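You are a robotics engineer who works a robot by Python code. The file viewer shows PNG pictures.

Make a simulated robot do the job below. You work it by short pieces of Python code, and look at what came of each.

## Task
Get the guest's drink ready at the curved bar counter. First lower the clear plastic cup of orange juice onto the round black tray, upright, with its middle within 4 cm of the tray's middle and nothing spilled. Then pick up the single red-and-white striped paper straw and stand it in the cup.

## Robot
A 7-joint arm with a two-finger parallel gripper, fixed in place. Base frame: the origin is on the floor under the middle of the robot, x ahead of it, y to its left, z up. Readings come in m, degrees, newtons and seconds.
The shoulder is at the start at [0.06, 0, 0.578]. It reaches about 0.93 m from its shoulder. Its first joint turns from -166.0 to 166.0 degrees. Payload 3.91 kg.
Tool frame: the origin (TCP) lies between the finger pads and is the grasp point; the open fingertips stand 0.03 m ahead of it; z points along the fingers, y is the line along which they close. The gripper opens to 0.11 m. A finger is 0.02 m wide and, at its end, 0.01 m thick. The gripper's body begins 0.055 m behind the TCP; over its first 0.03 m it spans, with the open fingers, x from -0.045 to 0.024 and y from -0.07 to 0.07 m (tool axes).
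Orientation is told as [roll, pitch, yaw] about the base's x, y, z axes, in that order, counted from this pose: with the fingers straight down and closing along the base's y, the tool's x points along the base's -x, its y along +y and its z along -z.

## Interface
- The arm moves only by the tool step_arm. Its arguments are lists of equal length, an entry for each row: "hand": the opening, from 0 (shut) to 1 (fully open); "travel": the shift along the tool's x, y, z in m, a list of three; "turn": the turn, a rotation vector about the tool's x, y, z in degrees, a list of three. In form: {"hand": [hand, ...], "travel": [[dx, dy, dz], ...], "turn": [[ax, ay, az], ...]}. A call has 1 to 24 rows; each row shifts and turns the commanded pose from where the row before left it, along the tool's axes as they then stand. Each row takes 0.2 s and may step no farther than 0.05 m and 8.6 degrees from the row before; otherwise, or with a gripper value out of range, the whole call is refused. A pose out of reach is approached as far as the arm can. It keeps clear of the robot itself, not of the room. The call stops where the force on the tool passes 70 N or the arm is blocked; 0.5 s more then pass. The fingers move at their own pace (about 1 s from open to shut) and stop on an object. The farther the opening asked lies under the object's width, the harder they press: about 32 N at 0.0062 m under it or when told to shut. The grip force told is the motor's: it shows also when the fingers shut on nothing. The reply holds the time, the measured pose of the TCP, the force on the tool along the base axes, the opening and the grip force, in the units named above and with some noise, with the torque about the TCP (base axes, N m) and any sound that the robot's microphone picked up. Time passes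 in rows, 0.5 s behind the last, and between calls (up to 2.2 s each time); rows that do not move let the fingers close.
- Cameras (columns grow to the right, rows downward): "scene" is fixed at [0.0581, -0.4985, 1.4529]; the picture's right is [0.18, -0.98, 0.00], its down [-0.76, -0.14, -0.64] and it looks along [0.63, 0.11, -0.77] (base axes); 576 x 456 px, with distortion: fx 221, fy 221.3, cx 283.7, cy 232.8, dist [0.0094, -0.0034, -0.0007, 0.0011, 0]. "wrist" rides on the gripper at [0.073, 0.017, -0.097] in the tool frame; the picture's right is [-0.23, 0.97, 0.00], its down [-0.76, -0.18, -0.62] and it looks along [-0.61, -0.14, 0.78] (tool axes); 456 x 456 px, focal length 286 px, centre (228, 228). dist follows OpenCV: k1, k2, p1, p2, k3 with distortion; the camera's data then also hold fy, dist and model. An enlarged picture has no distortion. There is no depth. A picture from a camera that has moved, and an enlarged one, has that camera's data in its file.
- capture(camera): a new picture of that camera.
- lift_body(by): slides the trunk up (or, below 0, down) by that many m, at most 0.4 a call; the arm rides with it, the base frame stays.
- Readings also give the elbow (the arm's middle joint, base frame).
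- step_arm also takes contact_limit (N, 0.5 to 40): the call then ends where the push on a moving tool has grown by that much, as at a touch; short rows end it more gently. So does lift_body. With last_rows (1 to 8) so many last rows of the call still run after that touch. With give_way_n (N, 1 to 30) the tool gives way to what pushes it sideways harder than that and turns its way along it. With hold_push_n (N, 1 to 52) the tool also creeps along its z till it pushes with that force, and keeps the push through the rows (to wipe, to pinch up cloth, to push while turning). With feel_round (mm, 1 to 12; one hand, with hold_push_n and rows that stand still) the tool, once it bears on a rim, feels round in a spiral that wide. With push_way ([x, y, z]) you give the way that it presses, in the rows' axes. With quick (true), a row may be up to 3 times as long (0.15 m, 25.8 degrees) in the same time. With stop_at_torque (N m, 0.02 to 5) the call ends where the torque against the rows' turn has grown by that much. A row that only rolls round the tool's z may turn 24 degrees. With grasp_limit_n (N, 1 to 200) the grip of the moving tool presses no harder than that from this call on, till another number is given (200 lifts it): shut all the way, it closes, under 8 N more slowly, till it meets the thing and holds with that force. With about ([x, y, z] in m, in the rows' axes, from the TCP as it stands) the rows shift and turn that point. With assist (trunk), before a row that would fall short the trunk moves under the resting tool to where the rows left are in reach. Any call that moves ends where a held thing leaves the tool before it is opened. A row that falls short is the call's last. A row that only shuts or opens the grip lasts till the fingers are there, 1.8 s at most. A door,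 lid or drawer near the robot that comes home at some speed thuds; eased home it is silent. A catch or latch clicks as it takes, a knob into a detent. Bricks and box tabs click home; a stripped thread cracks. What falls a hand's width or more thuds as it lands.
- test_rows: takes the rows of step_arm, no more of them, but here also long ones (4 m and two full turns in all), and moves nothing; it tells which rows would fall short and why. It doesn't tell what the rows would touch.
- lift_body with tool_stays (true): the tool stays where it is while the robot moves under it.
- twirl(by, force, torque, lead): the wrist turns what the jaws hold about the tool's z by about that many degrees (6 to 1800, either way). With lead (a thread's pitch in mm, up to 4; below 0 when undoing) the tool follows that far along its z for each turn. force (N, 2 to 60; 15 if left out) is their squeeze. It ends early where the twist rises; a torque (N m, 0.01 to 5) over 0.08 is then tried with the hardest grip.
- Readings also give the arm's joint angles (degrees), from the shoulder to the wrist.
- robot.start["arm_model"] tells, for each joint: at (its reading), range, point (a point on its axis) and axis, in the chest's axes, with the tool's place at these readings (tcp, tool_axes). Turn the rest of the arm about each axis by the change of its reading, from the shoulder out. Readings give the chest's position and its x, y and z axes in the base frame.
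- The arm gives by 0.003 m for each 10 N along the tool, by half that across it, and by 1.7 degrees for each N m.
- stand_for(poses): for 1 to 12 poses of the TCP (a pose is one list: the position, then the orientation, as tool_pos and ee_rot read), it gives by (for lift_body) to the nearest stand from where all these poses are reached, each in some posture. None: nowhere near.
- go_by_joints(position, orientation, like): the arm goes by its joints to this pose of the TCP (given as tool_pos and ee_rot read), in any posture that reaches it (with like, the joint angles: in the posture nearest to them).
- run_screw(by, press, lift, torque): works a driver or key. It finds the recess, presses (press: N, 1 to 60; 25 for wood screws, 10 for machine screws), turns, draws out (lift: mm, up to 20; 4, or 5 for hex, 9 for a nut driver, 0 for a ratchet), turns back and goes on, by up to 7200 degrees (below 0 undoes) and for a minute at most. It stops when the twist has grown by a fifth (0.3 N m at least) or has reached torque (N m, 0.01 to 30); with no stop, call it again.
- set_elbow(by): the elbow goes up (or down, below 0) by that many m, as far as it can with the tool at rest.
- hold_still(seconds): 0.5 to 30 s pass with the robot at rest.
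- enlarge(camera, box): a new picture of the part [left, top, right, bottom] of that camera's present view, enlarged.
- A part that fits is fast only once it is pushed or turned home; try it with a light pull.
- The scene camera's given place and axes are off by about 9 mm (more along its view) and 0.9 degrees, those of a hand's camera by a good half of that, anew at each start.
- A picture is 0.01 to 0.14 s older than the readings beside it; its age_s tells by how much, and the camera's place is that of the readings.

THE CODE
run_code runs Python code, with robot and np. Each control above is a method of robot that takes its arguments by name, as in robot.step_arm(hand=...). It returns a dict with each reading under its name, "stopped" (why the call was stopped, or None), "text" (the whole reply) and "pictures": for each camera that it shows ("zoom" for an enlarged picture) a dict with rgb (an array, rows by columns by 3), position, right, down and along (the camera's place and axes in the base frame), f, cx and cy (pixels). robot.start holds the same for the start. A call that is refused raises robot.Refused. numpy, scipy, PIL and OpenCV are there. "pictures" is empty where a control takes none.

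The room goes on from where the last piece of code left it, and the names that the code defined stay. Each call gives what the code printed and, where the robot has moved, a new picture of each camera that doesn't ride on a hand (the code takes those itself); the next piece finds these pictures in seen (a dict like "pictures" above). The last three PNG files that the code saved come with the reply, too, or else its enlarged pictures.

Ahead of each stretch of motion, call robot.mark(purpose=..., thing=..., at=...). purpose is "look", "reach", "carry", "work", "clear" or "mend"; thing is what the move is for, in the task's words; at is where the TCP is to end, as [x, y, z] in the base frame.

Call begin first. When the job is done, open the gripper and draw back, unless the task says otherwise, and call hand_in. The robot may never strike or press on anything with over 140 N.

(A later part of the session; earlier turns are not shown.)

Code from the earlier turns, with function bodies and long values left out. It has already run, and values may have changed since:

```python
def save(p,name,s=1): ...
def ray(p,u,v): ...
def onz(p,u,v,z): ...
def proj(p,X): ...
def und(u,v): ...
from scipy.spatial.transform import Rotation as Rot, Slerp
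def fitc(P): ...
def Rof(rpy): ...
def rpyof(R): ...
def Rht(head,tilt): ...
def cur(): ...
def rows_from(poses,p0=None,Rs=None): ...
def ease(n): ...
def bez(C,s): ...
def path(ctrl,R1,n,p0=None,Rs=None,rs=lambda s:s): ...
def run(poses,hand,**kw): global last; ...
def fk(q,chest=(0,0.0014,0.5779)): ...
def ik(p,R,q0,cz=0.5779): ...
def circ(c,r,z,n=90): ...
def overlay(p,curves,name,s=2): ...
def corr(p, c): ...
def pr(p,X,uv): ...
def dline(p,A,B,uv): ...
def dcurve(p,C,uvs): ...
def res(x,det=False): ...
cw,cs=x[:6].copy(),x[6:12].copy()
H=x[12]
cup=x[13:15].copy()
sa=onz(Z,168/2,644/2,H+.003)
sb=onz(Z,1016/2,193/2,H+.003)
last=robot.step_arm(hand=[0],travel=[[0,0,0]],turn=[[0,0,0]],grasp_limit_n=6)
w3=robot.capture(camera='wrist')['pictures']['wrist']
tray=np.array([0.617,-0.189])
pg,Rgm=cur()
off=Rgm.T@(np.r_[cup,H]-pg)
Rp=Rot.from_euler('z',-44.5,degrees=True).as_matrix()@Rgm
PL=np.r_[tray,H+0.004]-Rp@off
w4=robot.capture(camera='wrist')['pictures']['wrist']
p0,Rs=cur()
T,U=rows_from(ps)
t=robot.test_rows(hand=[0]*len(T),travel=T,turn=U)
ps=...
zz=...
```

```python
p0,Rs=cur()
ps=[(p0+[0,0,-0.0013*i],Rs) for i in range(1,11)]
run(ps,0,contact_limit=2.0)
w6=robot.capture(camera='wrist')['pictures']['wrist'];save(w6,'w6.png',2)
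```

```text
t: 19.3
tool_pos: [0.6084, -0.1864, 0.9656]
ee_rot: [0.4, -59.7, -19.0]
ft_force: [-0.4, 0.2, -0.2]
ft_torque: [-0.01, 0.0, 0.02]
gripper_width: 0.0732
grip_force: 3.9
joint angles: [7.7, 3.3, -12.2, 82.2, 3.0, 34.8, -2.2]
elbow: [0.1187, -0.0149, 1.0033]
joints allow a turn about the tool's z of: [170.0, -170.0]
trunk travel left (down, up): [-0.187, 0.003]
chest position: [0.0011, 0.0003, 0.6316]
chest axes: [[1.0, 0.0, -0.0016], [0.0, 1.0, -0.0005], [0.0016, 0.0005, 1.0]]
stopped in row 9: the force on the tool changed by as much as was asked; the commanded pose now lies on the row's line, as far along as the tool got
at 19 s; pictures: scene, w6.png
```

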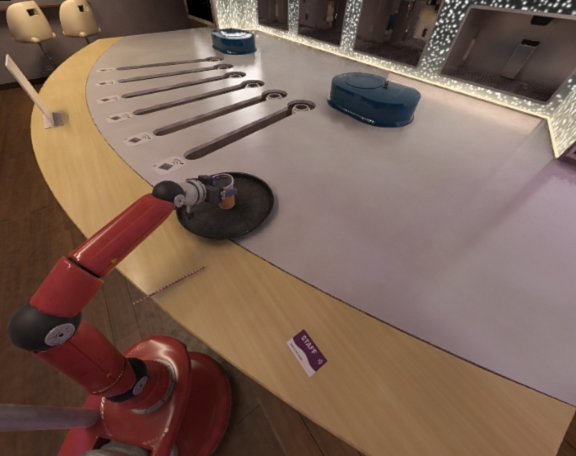

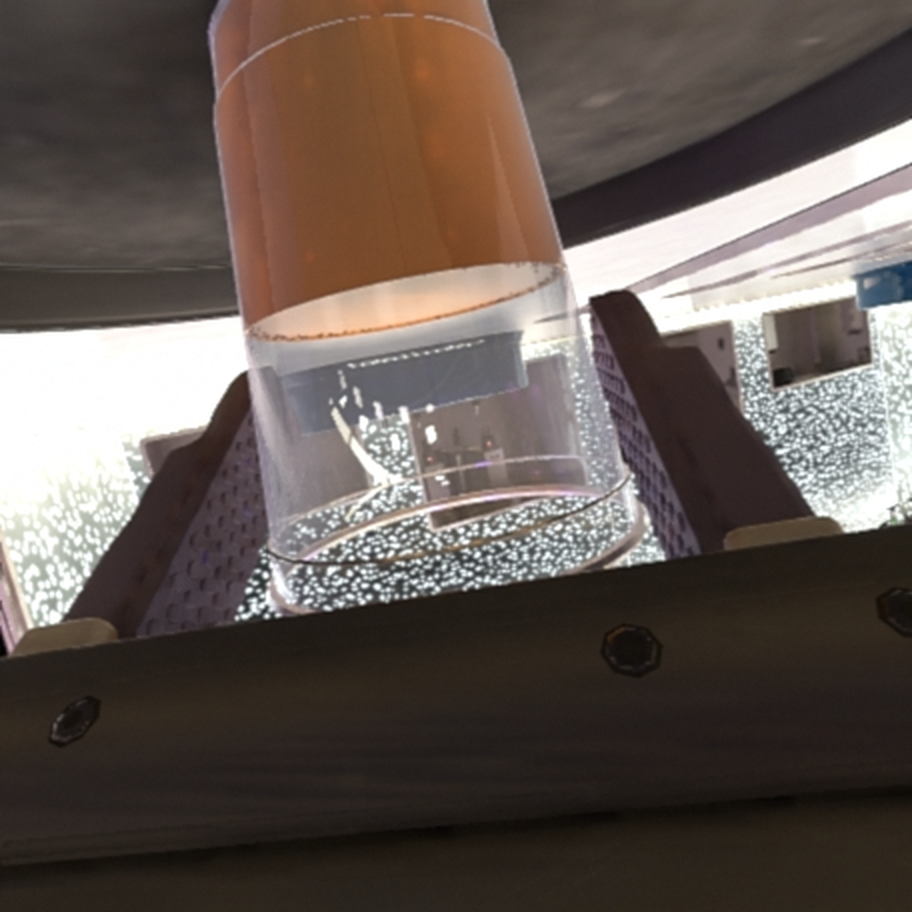

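```python
p0,Rs=cur();cupb=p0+Rs@off;print('cup base',cupb)
back=p0-0.085*Rs[:,2]
robot.mark(purpose='clear',thing='cup of orange juice',at=back.tolist())
run([(p0,Rs)],1)
assert last['gripper_width']>0.105
run(path([back],Rs,6),1)
w7=robot.capture(camera='wrist')['pictures']['wrist']
overlay(corr(w7,cw),[circ(cupb,.0272,cupb[2]),circ(cupb,.0401,cupb[2]+.103)],'o7.png')
sd_=(sb-sa)/np.linalg.norm(sb-sa);hs=np.degrees(np.arctan2(sd_[1],sd_[0]))
gp=sa+0.150*sd_
Rst=Rht(hs,90);GS=np.r_[gp[:2],H+0.030]
robot.mark(purpose='reach',thing='striped paper straw',at=GS.tolist())
p0,Rs=cur()
ps=path([p0-0.05*Rs[:,2],GS+[0.04,0,0.075],GS+[0,0,0.035]],Rst,14)
T,U=rows_from(ps)
t=robot.test_rows(hand=[1]*len(T),travel=T,turn=U);print(t['text'],np.linalg.norm(T,axis=1).max(),np.linalg.norm(U,axis=1).max())
if 'every row' in t['text']:
    run(ps,np.r_[[1]*3,np.linspace(1,0.3,9),0.3,0.3])
    w8=robot.capture(camera='wrist')['pictures']['wrist']
    line=np.linspace(sa,sb,40)
    overlay(corr(w8,cw),[line],'o8.png')
    zz=robot.enlarge(camera='scene',box=[110,160,290,320])['pictures']['zoom'];save(zz,'zz.png',2)
```

```text
cup base [ 0.6164 -0.1881  0.886 ]
t: 19.8
tool_pos: [0.6082, -0.1862, 0.966]
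ee_rot: [0.9, -60.1, -19.2]
ft_force: [0.7, 0.3, 0.0]
mean force: [0.23, 0.22, -0.22]
ft_torque: [0.01, -0.02, -0.03]
gripper_width: 0.1101
grip_force: 0.0
joint angles: [7.7, 3.1, -12.2, 82.6, 3.1, 34.2, -2.2]
elbow: [0.1164, -0.0149, 1.0059]
joints allow a turn about the tool's z of: [170.0, -170.0]
trunk travel left (down, up): [-0.187, 0.003]
chest position: [0.001, 0.0003, 0.6317]
chest axes: [[1.0, 0.0, -0.0014], [0.0, 1.0, -0.0005], [0.0014, 0.0005, 1.0]]
t: 21.4
tool_pos: [0.5394, -0.1635, 1.009]
ee_rot: [0.2, -59.6, -19.2]
ft_force: [0.1, 0.3, 0.0]
ft_torque: [-0.05, 0.01, 0.0]
gripper_width: 0.1101
grip_force: 0.0
joint angles: [6.5, -6.3, -10.8, 85.1, -3.1, 41.5, 2.3]
elbow: [0.0546, -0.0071, 1.0125]
joints allow a turn about the tool's z of: [170.0, -180.0]
trunk travel left (down, up): [-0.187, 0.003]
chest position: [0.0006, 0.0004, 0.6317]
chest axes: [[1.0, 0.0, -0.0008], [0.0, 1.0, -0.0006], [0.0008, 0.0006, 1.0]]
every row is in reach 0.03144489250296448 7.172761923408511
t: 24.7
tool_pos: [0.3194, -0.1769, 0.9455]
ee_rot: [0.1, -0.1, -45.0]
ft_force: [0.0, -0.2, -0.9]
ft_torque: [-0.01, 0.0, 0.0]
gripper_width: 0.0738
grip_force: 0.1
joint angles: [14.0, -6.7, -17.2, 78.5, -2.1, 107.8, 13.2]
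elbow: [0.0487, -0.0093, 1.0077]
joints allow a turn about the tool's z of: [160.0, -190.0]
trunk travel left (down, up): [-0.187, 0.003]
chest position: [-0.0001, 0.0001, 0.6323]
chest axes: [[1.0, 0.0, -0.0005], [0.0, 1.0, -0.0004], [0.0005, 0.0004, 1.0]]
at 26 s; pictures: scene, o7.png, o8.png, zz.png
```

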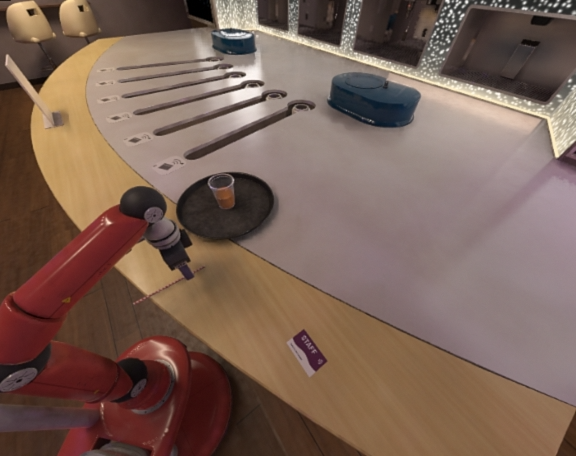

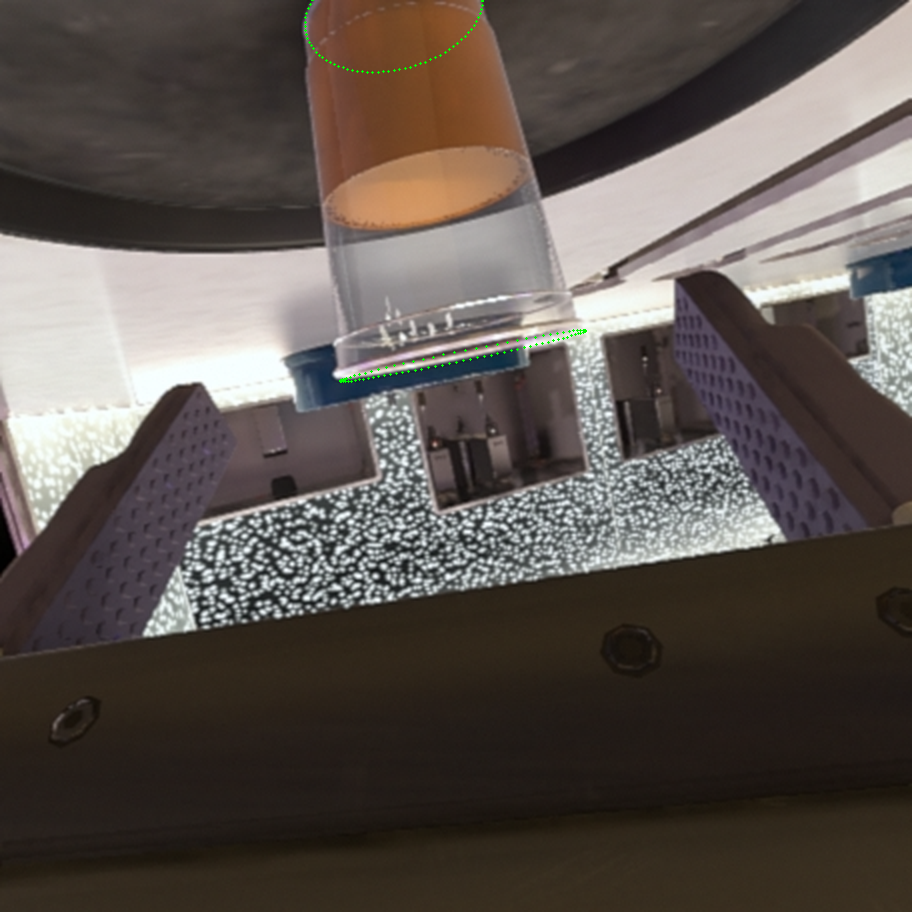

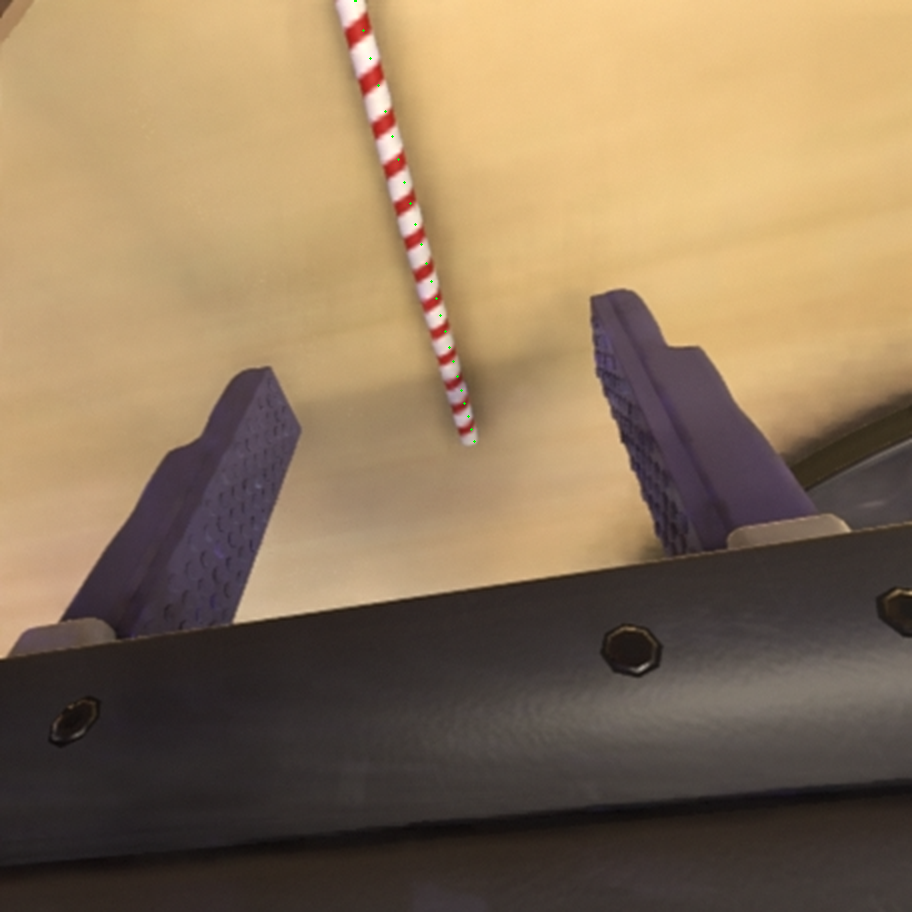

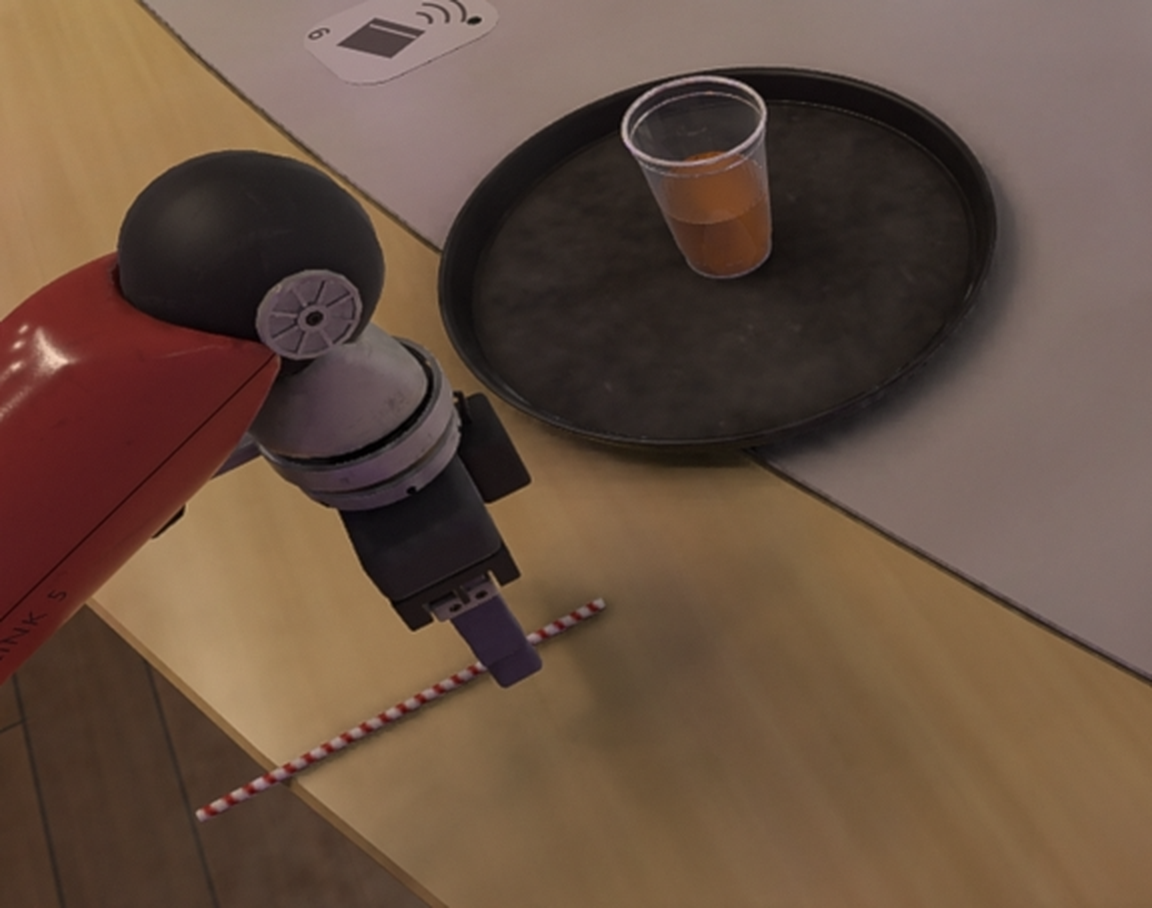

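```python
r=robot.capture(camera='wrist');print({k:v for k,v in r.items() if k!='pictures'})
w9=r['pictures']['wrist'];overlay(corr(w9,cw),[line],'o9.png')
we=robot.enlarge(camera='wrist',box=[100,0,340,240])['pictures']['zoom'];save(we,'we.png',2)
```

```text
{'stopped': None, 'text': 'taken', 'taken': ''}
at 27 s; pictures: o9.png, we.png
```

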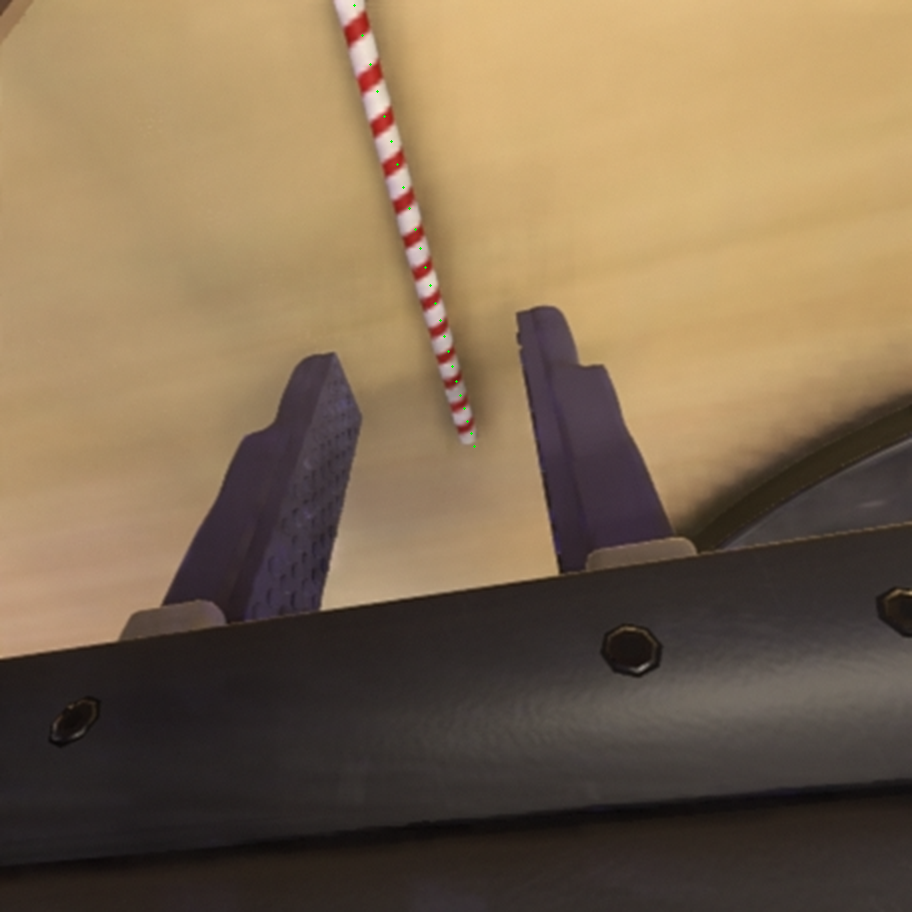

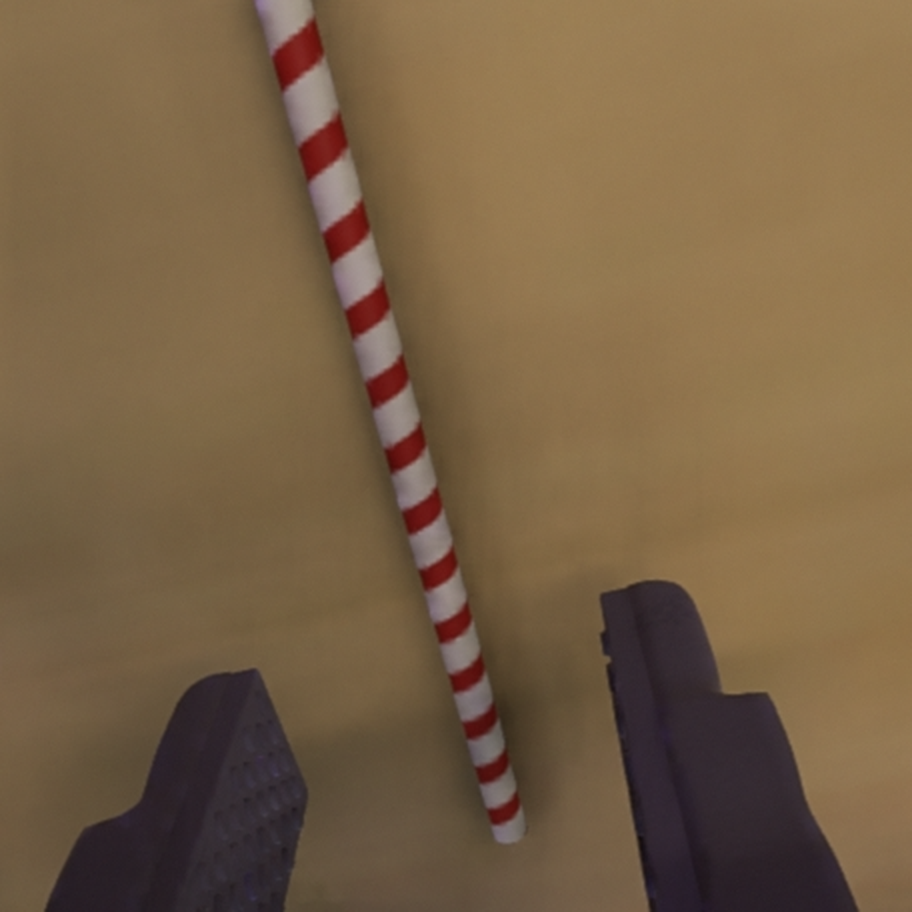

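```python
W=corr(we,cw)
a=onz(W,284/2,0,H+.003);b=onz(W,511/2,836/2,H+.003);d=(b-a)/np.linalg.norm(b-a)
hs2=np.degrees(np.arctan2(d[1],d[0]));print(a,b,hs2,hs)
gp=b-0.047*d;print(gp)
Rst=Rht(hs2,90)
p0,Rs=cur()
top=np.r_[gp[:2],H+0.0345]
sl=Slerp([0,1],Rot.from_matrix([Rs,Rst]))
ps=[(p0+(top-p0)*s,sl(s).as_matrix()) for s in np.linspace(0,1,7)[1:]]
ps+=[(top-[0,0,0.001*i],Rst) for i in range(1,11)]
ps+=[(ps[-1][0]+[0,0,0.0006],Rst)]
run(ps,0.18,contact_limit=3,last_rows=1)
w10=robot.capture(camera='wrist')['pictures']['wrist'];overlay(corr(w10,cw),[line],'o10.png')
zz=robot.enlarge(camera='scene',box=[150,240,230,303])['pictures']['zoom'];save(zz,'zz.png',2)
```

```text
[ 0.2704 -0.1286  0.8846] [ 0.351  -0.2097  0.8846] -45.154816589836905 -44.87797403630089
[ 0.3179 -0.1764  0.8846]
t: 31.4
tool_pos: [0.3191, -0.1769, 0.9109]
ee_rot: [-0.1, -0.2, -44.9]
ft_force: [-0.3, -0.1, -0.8]
ft_torque: [-0.03, -0.01, -0.02]
gripper_width: 0.02
grip_force: 0.1
joint angles: [13.9, -8.9, -16.7, 86.6, -2.7, 101.7, 13.9]
elbow: [0.0369, -0.0048, 1.0109]
joints allow a turn about the tool's z of: [160.0, -190.0]
a touch in row 16; it went on from row 17
trunk travel left (down, up): [-0.187, 0.003]
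chest position: [-0.0001, 0.0001, 0.6322]
chest axes: [[1.0, 0.0, -0.0005], [0.0, 1.0, -0.0004], [0.0005, 0.0004, 1.0]]
at 31 s; pictures: scene, o10.png, zz.png
```

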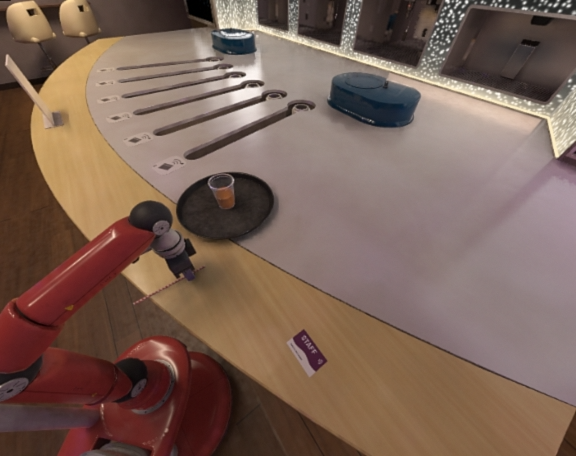

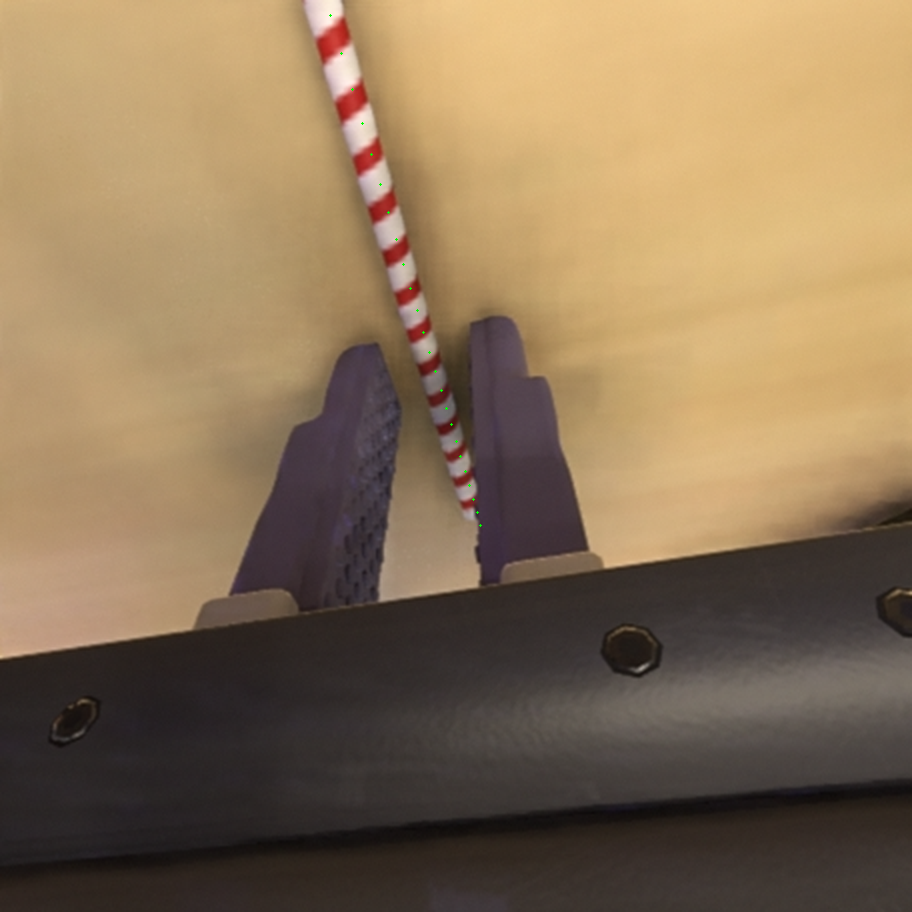

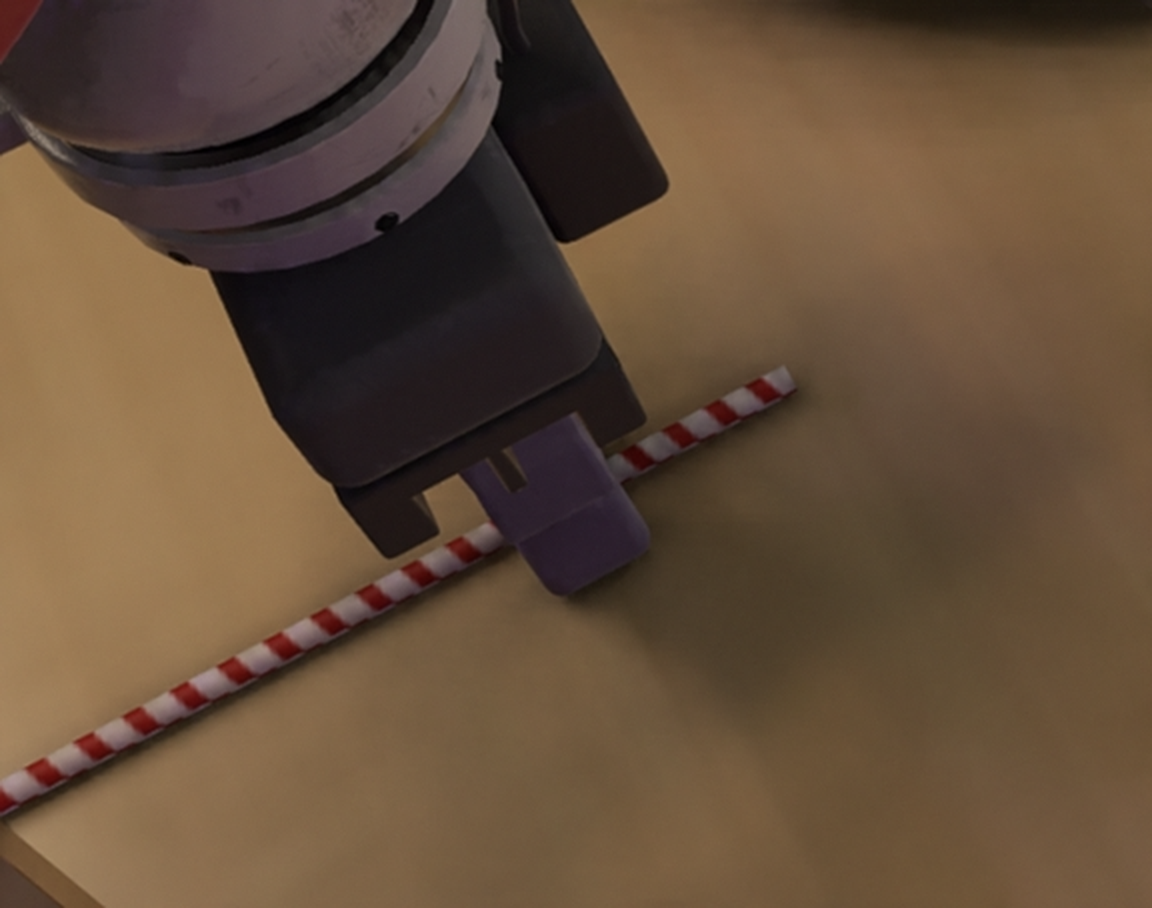

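```python
last=robot.step_arm(hand=[0],travel=[[0,0,0]],turn=[[0,0,0]],grasp_limit_n=4);print(last['text'])
w11=robot.capture(camera='wrist')['pictures']['wrist'];save(w11,'w11.png',2)
wf=robot.enlarge(camera='wrist',box=[160,140,290,270])['pictures']['zoom'];save(wf,'wf.png',2)
```

```text
t: 33.2
tool_pos: [0.319, -0.1764, 0.9105]
ee_rot: [-0.1, 0.2, -45.0]
ft_force: [0.2, 0.8, 0.2]
mean force: [0.09, 0.11, 0.12]
ft_torque: [0.06, -0.01, 0.01]
gripper_width: 0.0051
grip_force: 5.4
joint angles: [13.9, -8.8, -16.7, 86.6, -2.6, 101.9, 13.9]
elbow: [0.0335, -0.0032, 1.0061]
joints allow a turn about the tool's z of: [160.0, -190.0]
trunk travel left (down, up): [-0.187, 0.003]
chest position: [-0.0001, 0.0001, 0.6323]
chest axes: [[1.0, 0.0, -0.0004], [0.0, 1.0, -0.0004], [0.0004, 0.0004, 1.0]]
at 33 s; pictures: scene, w11.png, wf.png
```

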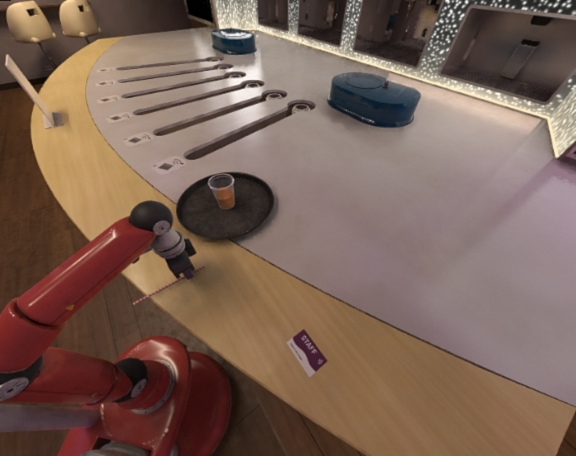

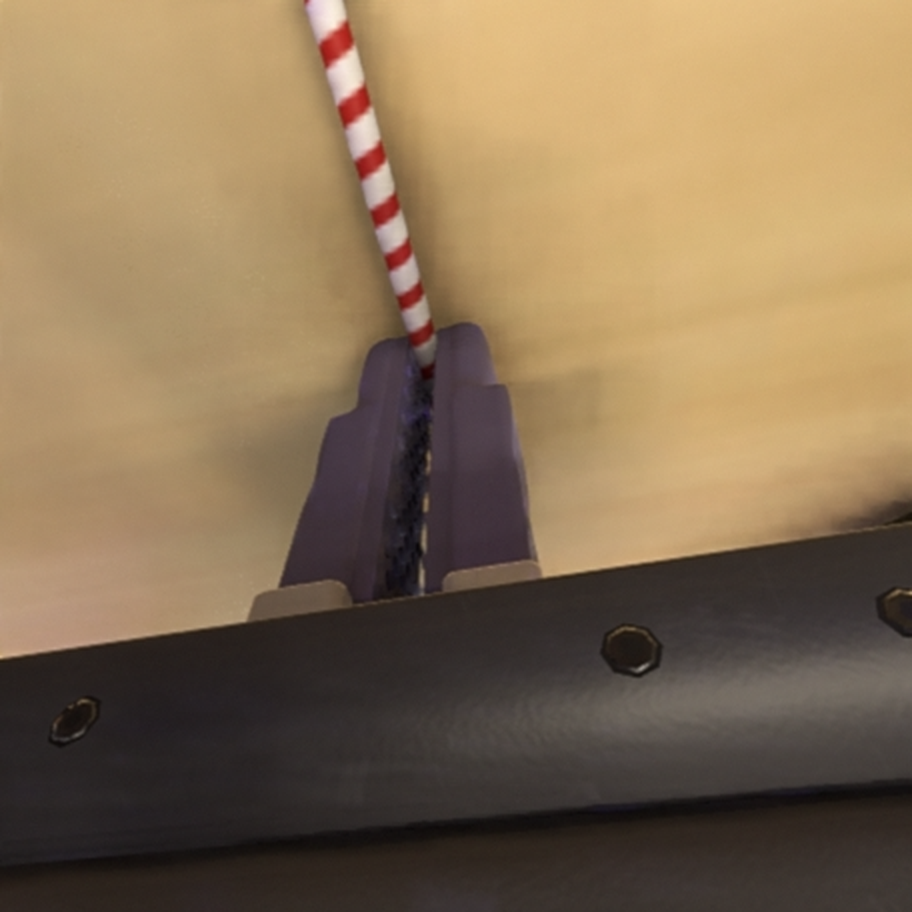

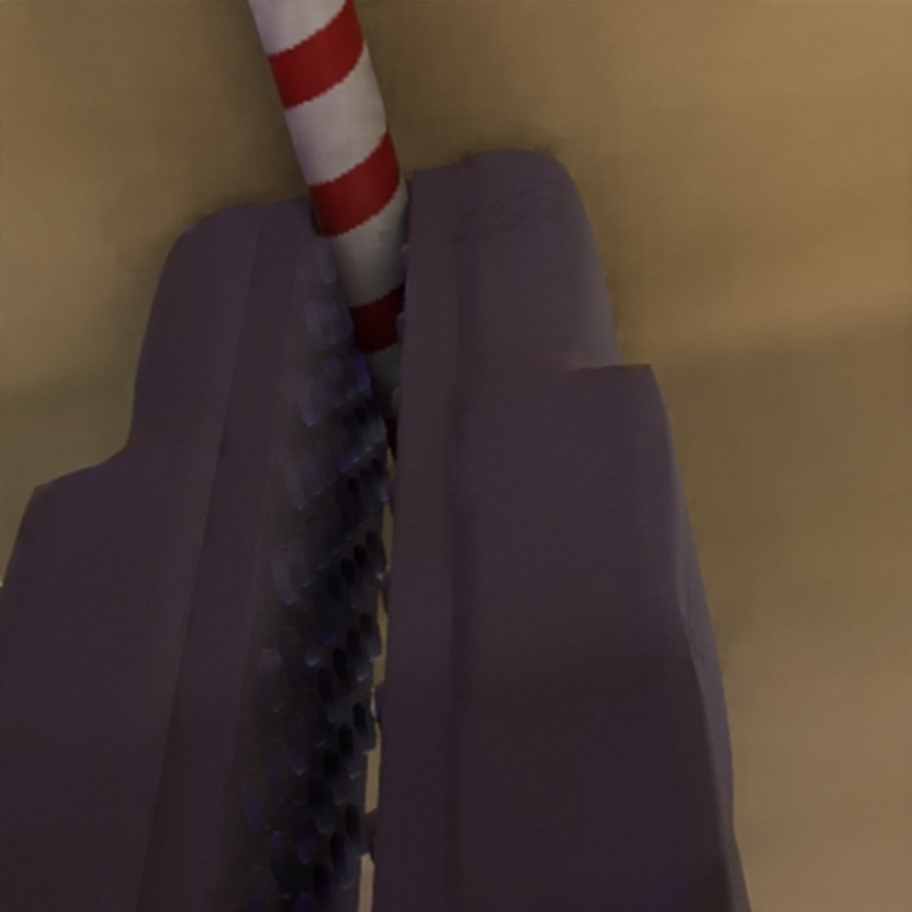

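```python
pS,RS=cur()
tipT=np.array([0.151,0,0.0262]);topT=np.array([-0.046,0,0.0262])
print(RS.T@(sa-pS),RS.T@(b-pS))
hd=-19.;fw_=np.array([np.cos(np.radians(hd)),np.sin(np.radians(hd)),0])
Rend=Rht(hd,25);tip_end=cupb-0.016*fw_+[0,0,0.005]
robot.mark(purpose='carry',thing='striped paper straw',at=(tip_end-Rend@tipT).tolist())
run(path([pS+[0,0,0.035]],RS,5),0)
p,R=cur();ln=np.linspace(p+R@tipT,p+R@topT,30)
w12=robot.capture(camera='wrist')['pictures']['wrist'];overlay(corr(w12,cw),[ln],'o12.png')
zz=robot.enlarge(camera='scene',box=[115,240,225,327])['pictures']['zoom'];overlay(corr(zz,cs),[ln],'zz.png')
Rov=Rht(hd,8);tip_ov=cupb+[0,0,0.105+0.022]
t0=p+R@tipT
def swing(n):
    tp=path([t0+[0.03,-0.02,0.02],tip_ov-0.20*fw_+[0,0,0.0],tip_ov-0.06*fw_+[0,0,0.018],tip_ov],Rov,n,p0=t0,Rs=R,rs=lambda s:1-(1-s)**1.25)
    return tp,[(a-B@tipT,B) for a,B in tp]
tp,ps=swing(20)
q=np.array(last['joint angles'])
for (a,_),(pp,B) in zip(tp,ps):
    q,e=ik(pp,B,q,0.632);print(a,round(np.linalg.norm(a[:2]-cupb[:2]),3),q.round(0),round(e,2))
T,U=rows_from(ps)
t=robot.test_rows(hand=[0]*len(T),travel=T,turn=U);print(t['text'],np.linalg.norm(T,axis=1).max(),np.linalg.norm(U,axis=1).max())
```

```text
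[ 0.1478 -0.      0.0264] [-0.0463 -0.0008  0.0257]
t: 34.6
tool_pos: [0.3186, -0.177, 0.9453]
ee_rot: [-0.1, 0.1, -44.9]
ft_force: [0.3, -0.2, 0.2]
ft_torque: [0.01, 0.04, -0.03]
gripper_width: 0.0051
grip_force: 5.4
joint angles: [14.1, -6.7, -17.2, 78.6, -2.1, 107.9, 13.1]
elbow: [0.0494, -0.0076, 1.0094]
joints allow a turn about the tool's z of: [160.0, -190.0]
trunk travel left (down, up): [-0.187, 0.003]
chest position: [-0.0001, 0.0001, 0.6323]
chest axes: [[1.0, 0.0, -0.0005], [0.0, 1.0, -0.0004], [0.0005, 0.0004, 1.0]]
[ 0.2124 -0.0709  0.9199] 0.421 [ 14.  -7. -17.  78.  -2. 108.  13.] 0.0
[ 0.2151 -0.0724  0.9215] 0.418 [ 14.  -7. -17.  77.  -2. 107.  13.] 0.0
[ 0.2208 -0.075   0.9246] 0.411 [ 14.  -7. -16.  76.  -2. 106.  13.] 0.0
[ 0.2308 -0.0787  0.9296] 0.401 [ 13.  -7. -16.  73.  -2. 104.  12.] 0.0
[ 0.2466 -0.0837  0.9367] 0.384 [ 13.  -7. -16.  70.  -2. 102.  12.] 0.0
[ 0.269  -0.0901  0.9459] 0.361 [ 12.  -5. -15.  65.  -2. 100.  12.] 0.0
[ 0.298  -0.0977  0.957 ] 0.331 [ 11.  -3. -14.  60.  -2.  96.  11.] 0.0
[ 0.3327 -0.1066  0.9692] 0.295 [ 11.  -1. -14.  54.  -2.  93.  10.] 0.0
[ 0.3716 -0.1165  0.9816] 0.255 [ 11.   2. -14.  48.  -1.  89.   9.] 0.0
[ 0.4123 -0.127   0.9932] 0.213 [ 11.   5. -13.  43.  -0.  84.   8.] 0.0
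[ 0.4525 -0.1378  1.0031] 0.171 [ 11.   8. -13.  40.   0.  78.   7.] 0.0
[ 0.4902 -0.1483  1.0107] 0.132 [ 11.   9. -13.  39.   1.  72.   6.] 0.0
[ 0.5235 -0.1581  1.0157] 0.098 [ 10.  10. -12.  40.   1.  64.   5.] 0.0
[ 0.5515 -0.1667  1.0182] 0.068 [ 10.  10. -12.  42.   1.  57.   3.] 0.0
[ 0.5738 -0.1738  1.0187] 0.045 [ 10.  10. -11.  45.   2.  51.   2.] 0.0
[ 0.5907 -0.1794  1.0178] 0.027 [ 10.   9. -11.  48.   2.  45.   1.] 0.0
[ 0.6027 -0.1834  1.0163] 0.014 [ 10.   9. -11.  51.   3.  41.  -0.] 0.0
[ 0.6106 -0.1861  1.0146] 0.006 [ 10.   9. -11.  52.   3.  38.  -1.] 0.0
[ 0.615  -0.1876  1.0134] 0.001 [ 10.   9. -10.  53.   3.  37.  -1.] 0.0
[ 0.6164 -0.1881  1.013 ] 0.0 [ 10.   9. -10.  53.   3.  36.  -1.] 0.0
every row is in reach 0.038633642206294116 7.2164651671706475
at 35 s; pictures: scene, o12.png, zz.png
```

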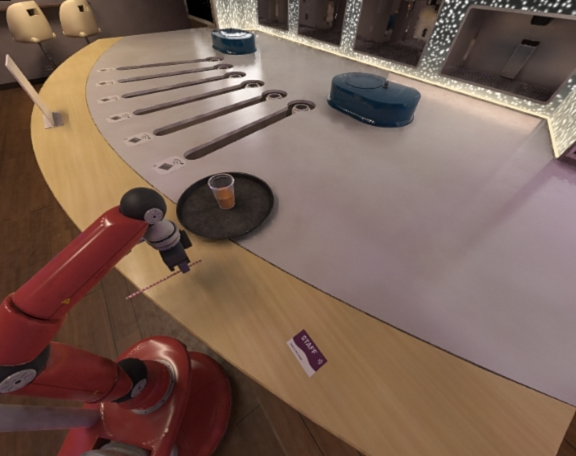

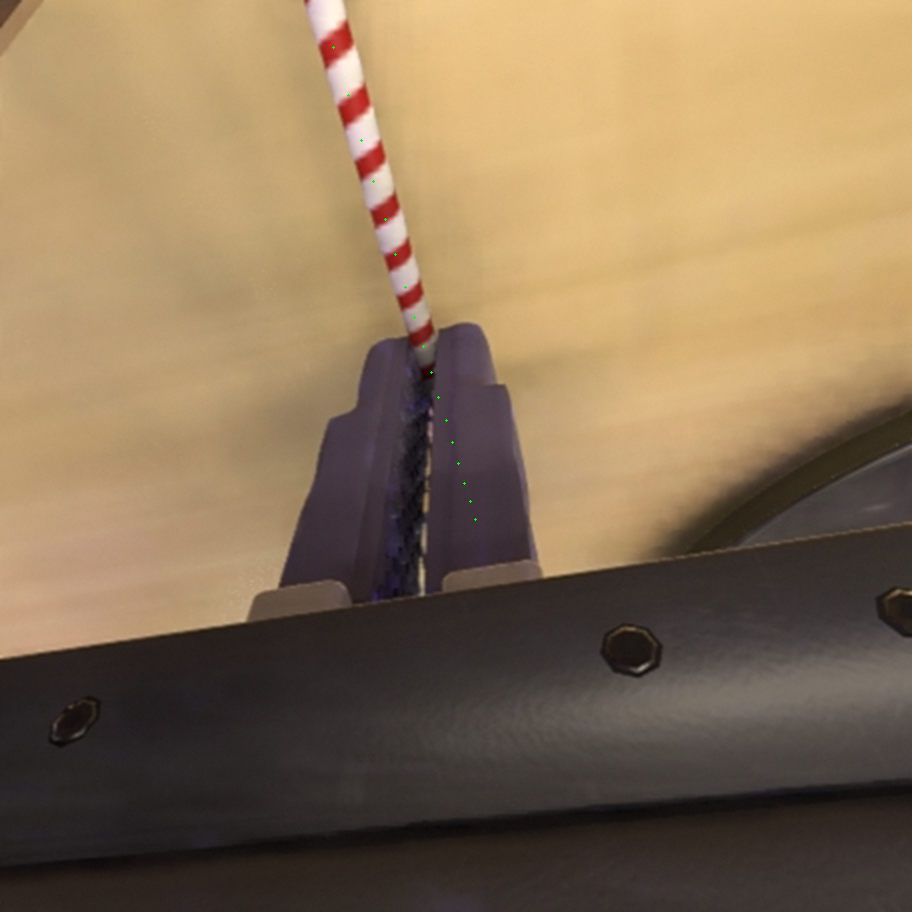

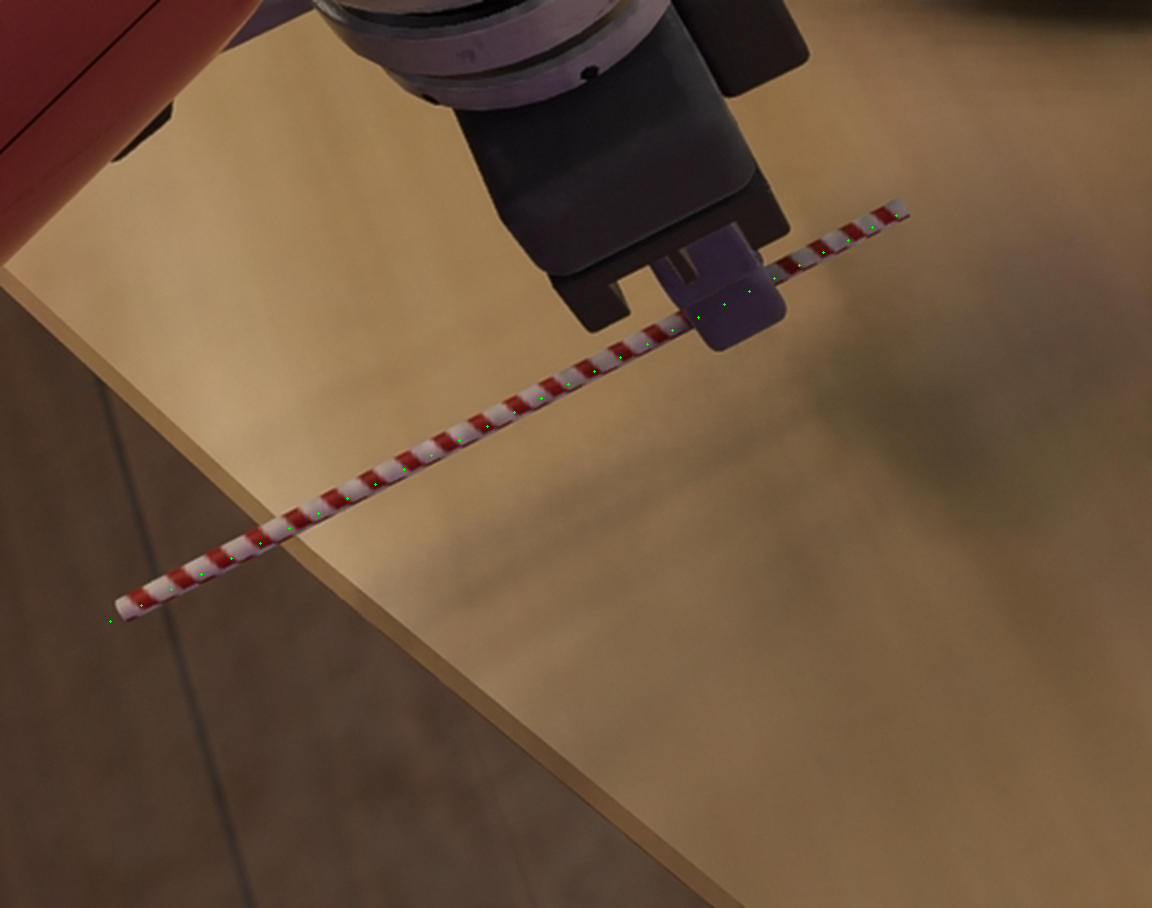

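```python
run(ps,0)
tipT=np.array([0.150,0,0.026]);topT=np.array([-0.047,0,0.026])
p,R=cur();ln=np.linspace(p+R@tipT,p+R@topT,30);print(ln[0])
w13=robot.capture(camera='wrist')['pictures']['wrist'];overlay(corr(w13,cw),[ln],'o13.png')
zz=robot.enlarge(camera='scene',box=[160,115,285,215])['pictures']['zoom'];overlay(corr(zz,cs),[ln,circ(cupb,.0272,cupb[2],30),circ(cupb,.0401,cupb[2]+.103,30)],'zz.png')
```

```text
t: 39.2
tool_pos: [0.6119, -0.1862, 1.1651]
ee_rot: [-0.5, -81.8, -18.6]
ft_force: [-0.5, -0.4, 1.2]
ft_torque: [-0.03, 0.01, 0.0]
gripper_width: 0.0051
grip_force: 5.4
joint angles: [10.5, 8.5, -10.4, 53.2, 3.1, 36.4, -1.2]
elbow: [0.1486, -0.0261, 0.9978]
joints allow a turn about the tool's z of: [180.0, -180.0]
trunk travel left (down, up): [-0.187, 0.003]
chest position: [0.0004, 0.0005, 0.631]
chest axes: [[1.0, 0.0, -0.0015], [0.0, 1.0, -0.0005], [0.0015, 0.0005, 1.0]]
[ 0.6159 -0.1878  1.0129]
at 39 s; pictures: scene, o13.png, zz.png
```

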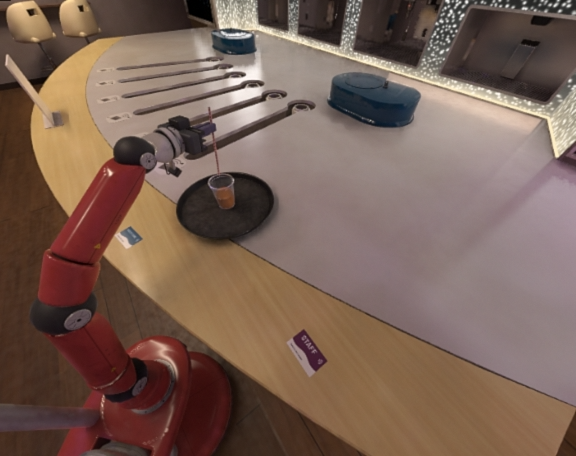

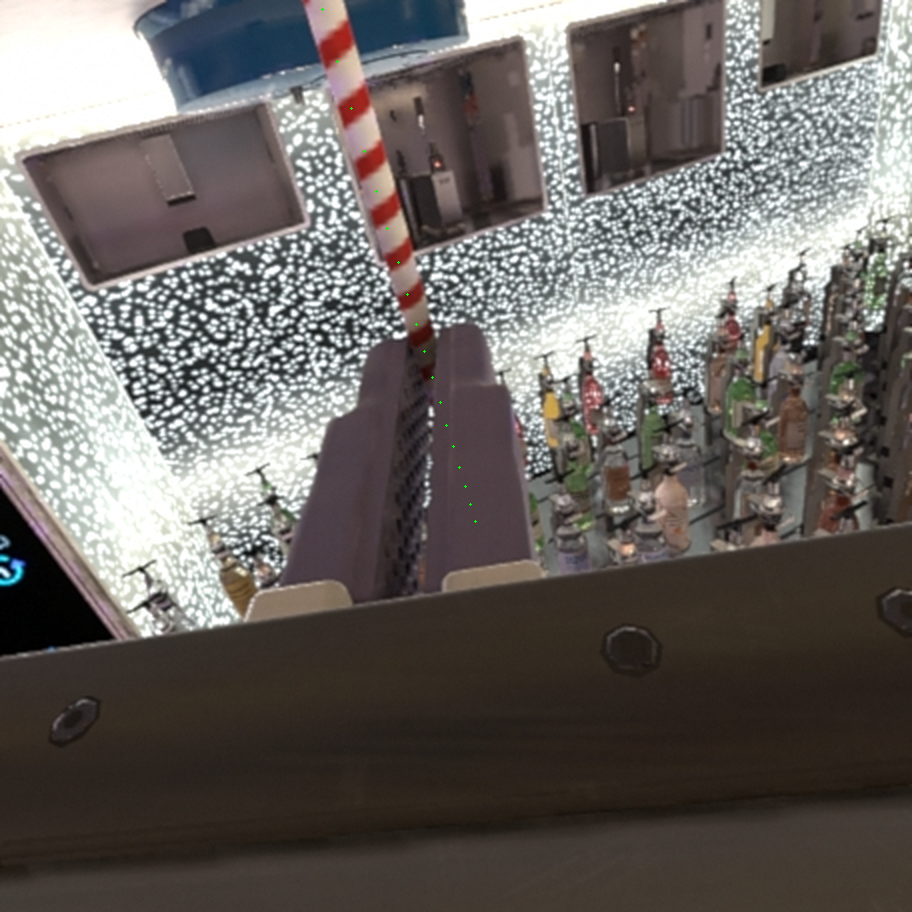

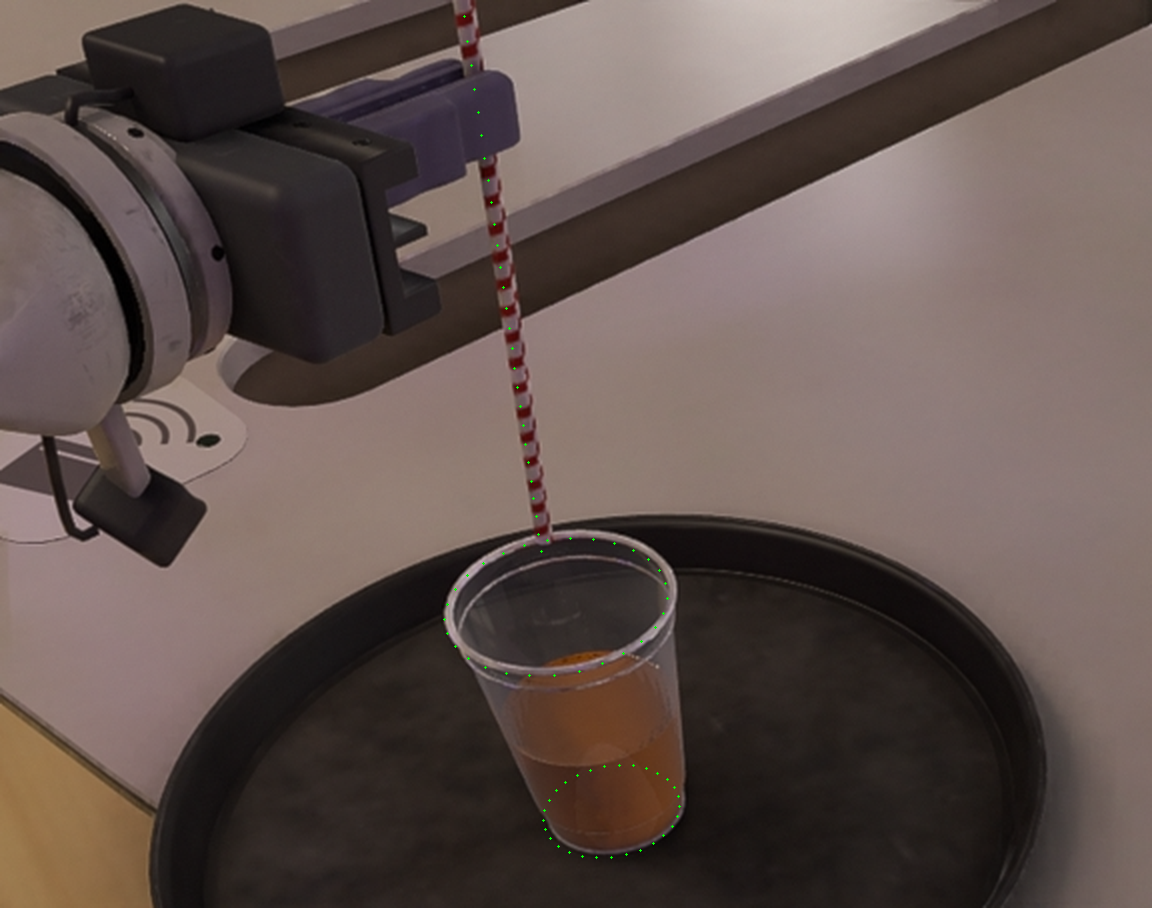

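```python
p,R=cur();t0=p+R@tipT
tip_end=cupb-0.017*fw_+[0,0,0.0055]
tp=path([t0+[0,0,-0.06],tip_end],Rend,13,p0=t0,Rs=R)
ps=[(a-B@tipT,B) for a,B in tp]
T,U=rows_from(ps)
t=robot.test_rows(hand=[0]*len(T),travel=T,turn=U);print(t['text'])
if 'every row' in t['text']:
    run(ps,0)
p,R=cur();ln=np.linspace(p+R@tipT,p+R@topT,30);print(ln[0]-cupb)
w14=robot.capture(camera='wrist')['pictures']['wrist'];overlay(corr(w14,cw),[ln,circ(cupb,.0401,cupb[2]+.103,60)],'o14.png')
zz=robot.enlarge(camera='scene',box=[175,140,275,220])['pictures']['zoom'];overlay(corr(zz,cs),[ln,circ(cupb,.0272,cupb[2],30),circ(cupb,.0401,cupb[2]+.103,30)],'zz.png')
```

```text
every row is in reach
t: 42.3
tool_pos: [0.6401, -0.1957, 1.0377]
ee_rot: [-0.1, -65.2, -19.2]
ft_force: [0.3, -0.4, 0.2]
ft_torque: [-0.03, 0.0, 0.0]
gripper_width: 0.0051
grip_force: 5.2
joint angles: [10.6, 10.0, -10.2, 64.2, 3.2, 40.6, -1.4]
elbow: [0.1585, -0.0244, 0.9933]
joints allow a turn about the tool's z of: [180.0, -180.0]
trunk travel left (down, up): [-0.187, 0.003]
chest position: [0.0006, 0.0005, 0.6309]
chest axes: [[1.0, 0.0, -0.0018], [0.0, 1.0, -0.0004], [0.0018, 0.0004, 1.0]]
[-0.0134  0.0053  0.0046]
at 42 s; pictures: scene, o14.png, zz.png
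```

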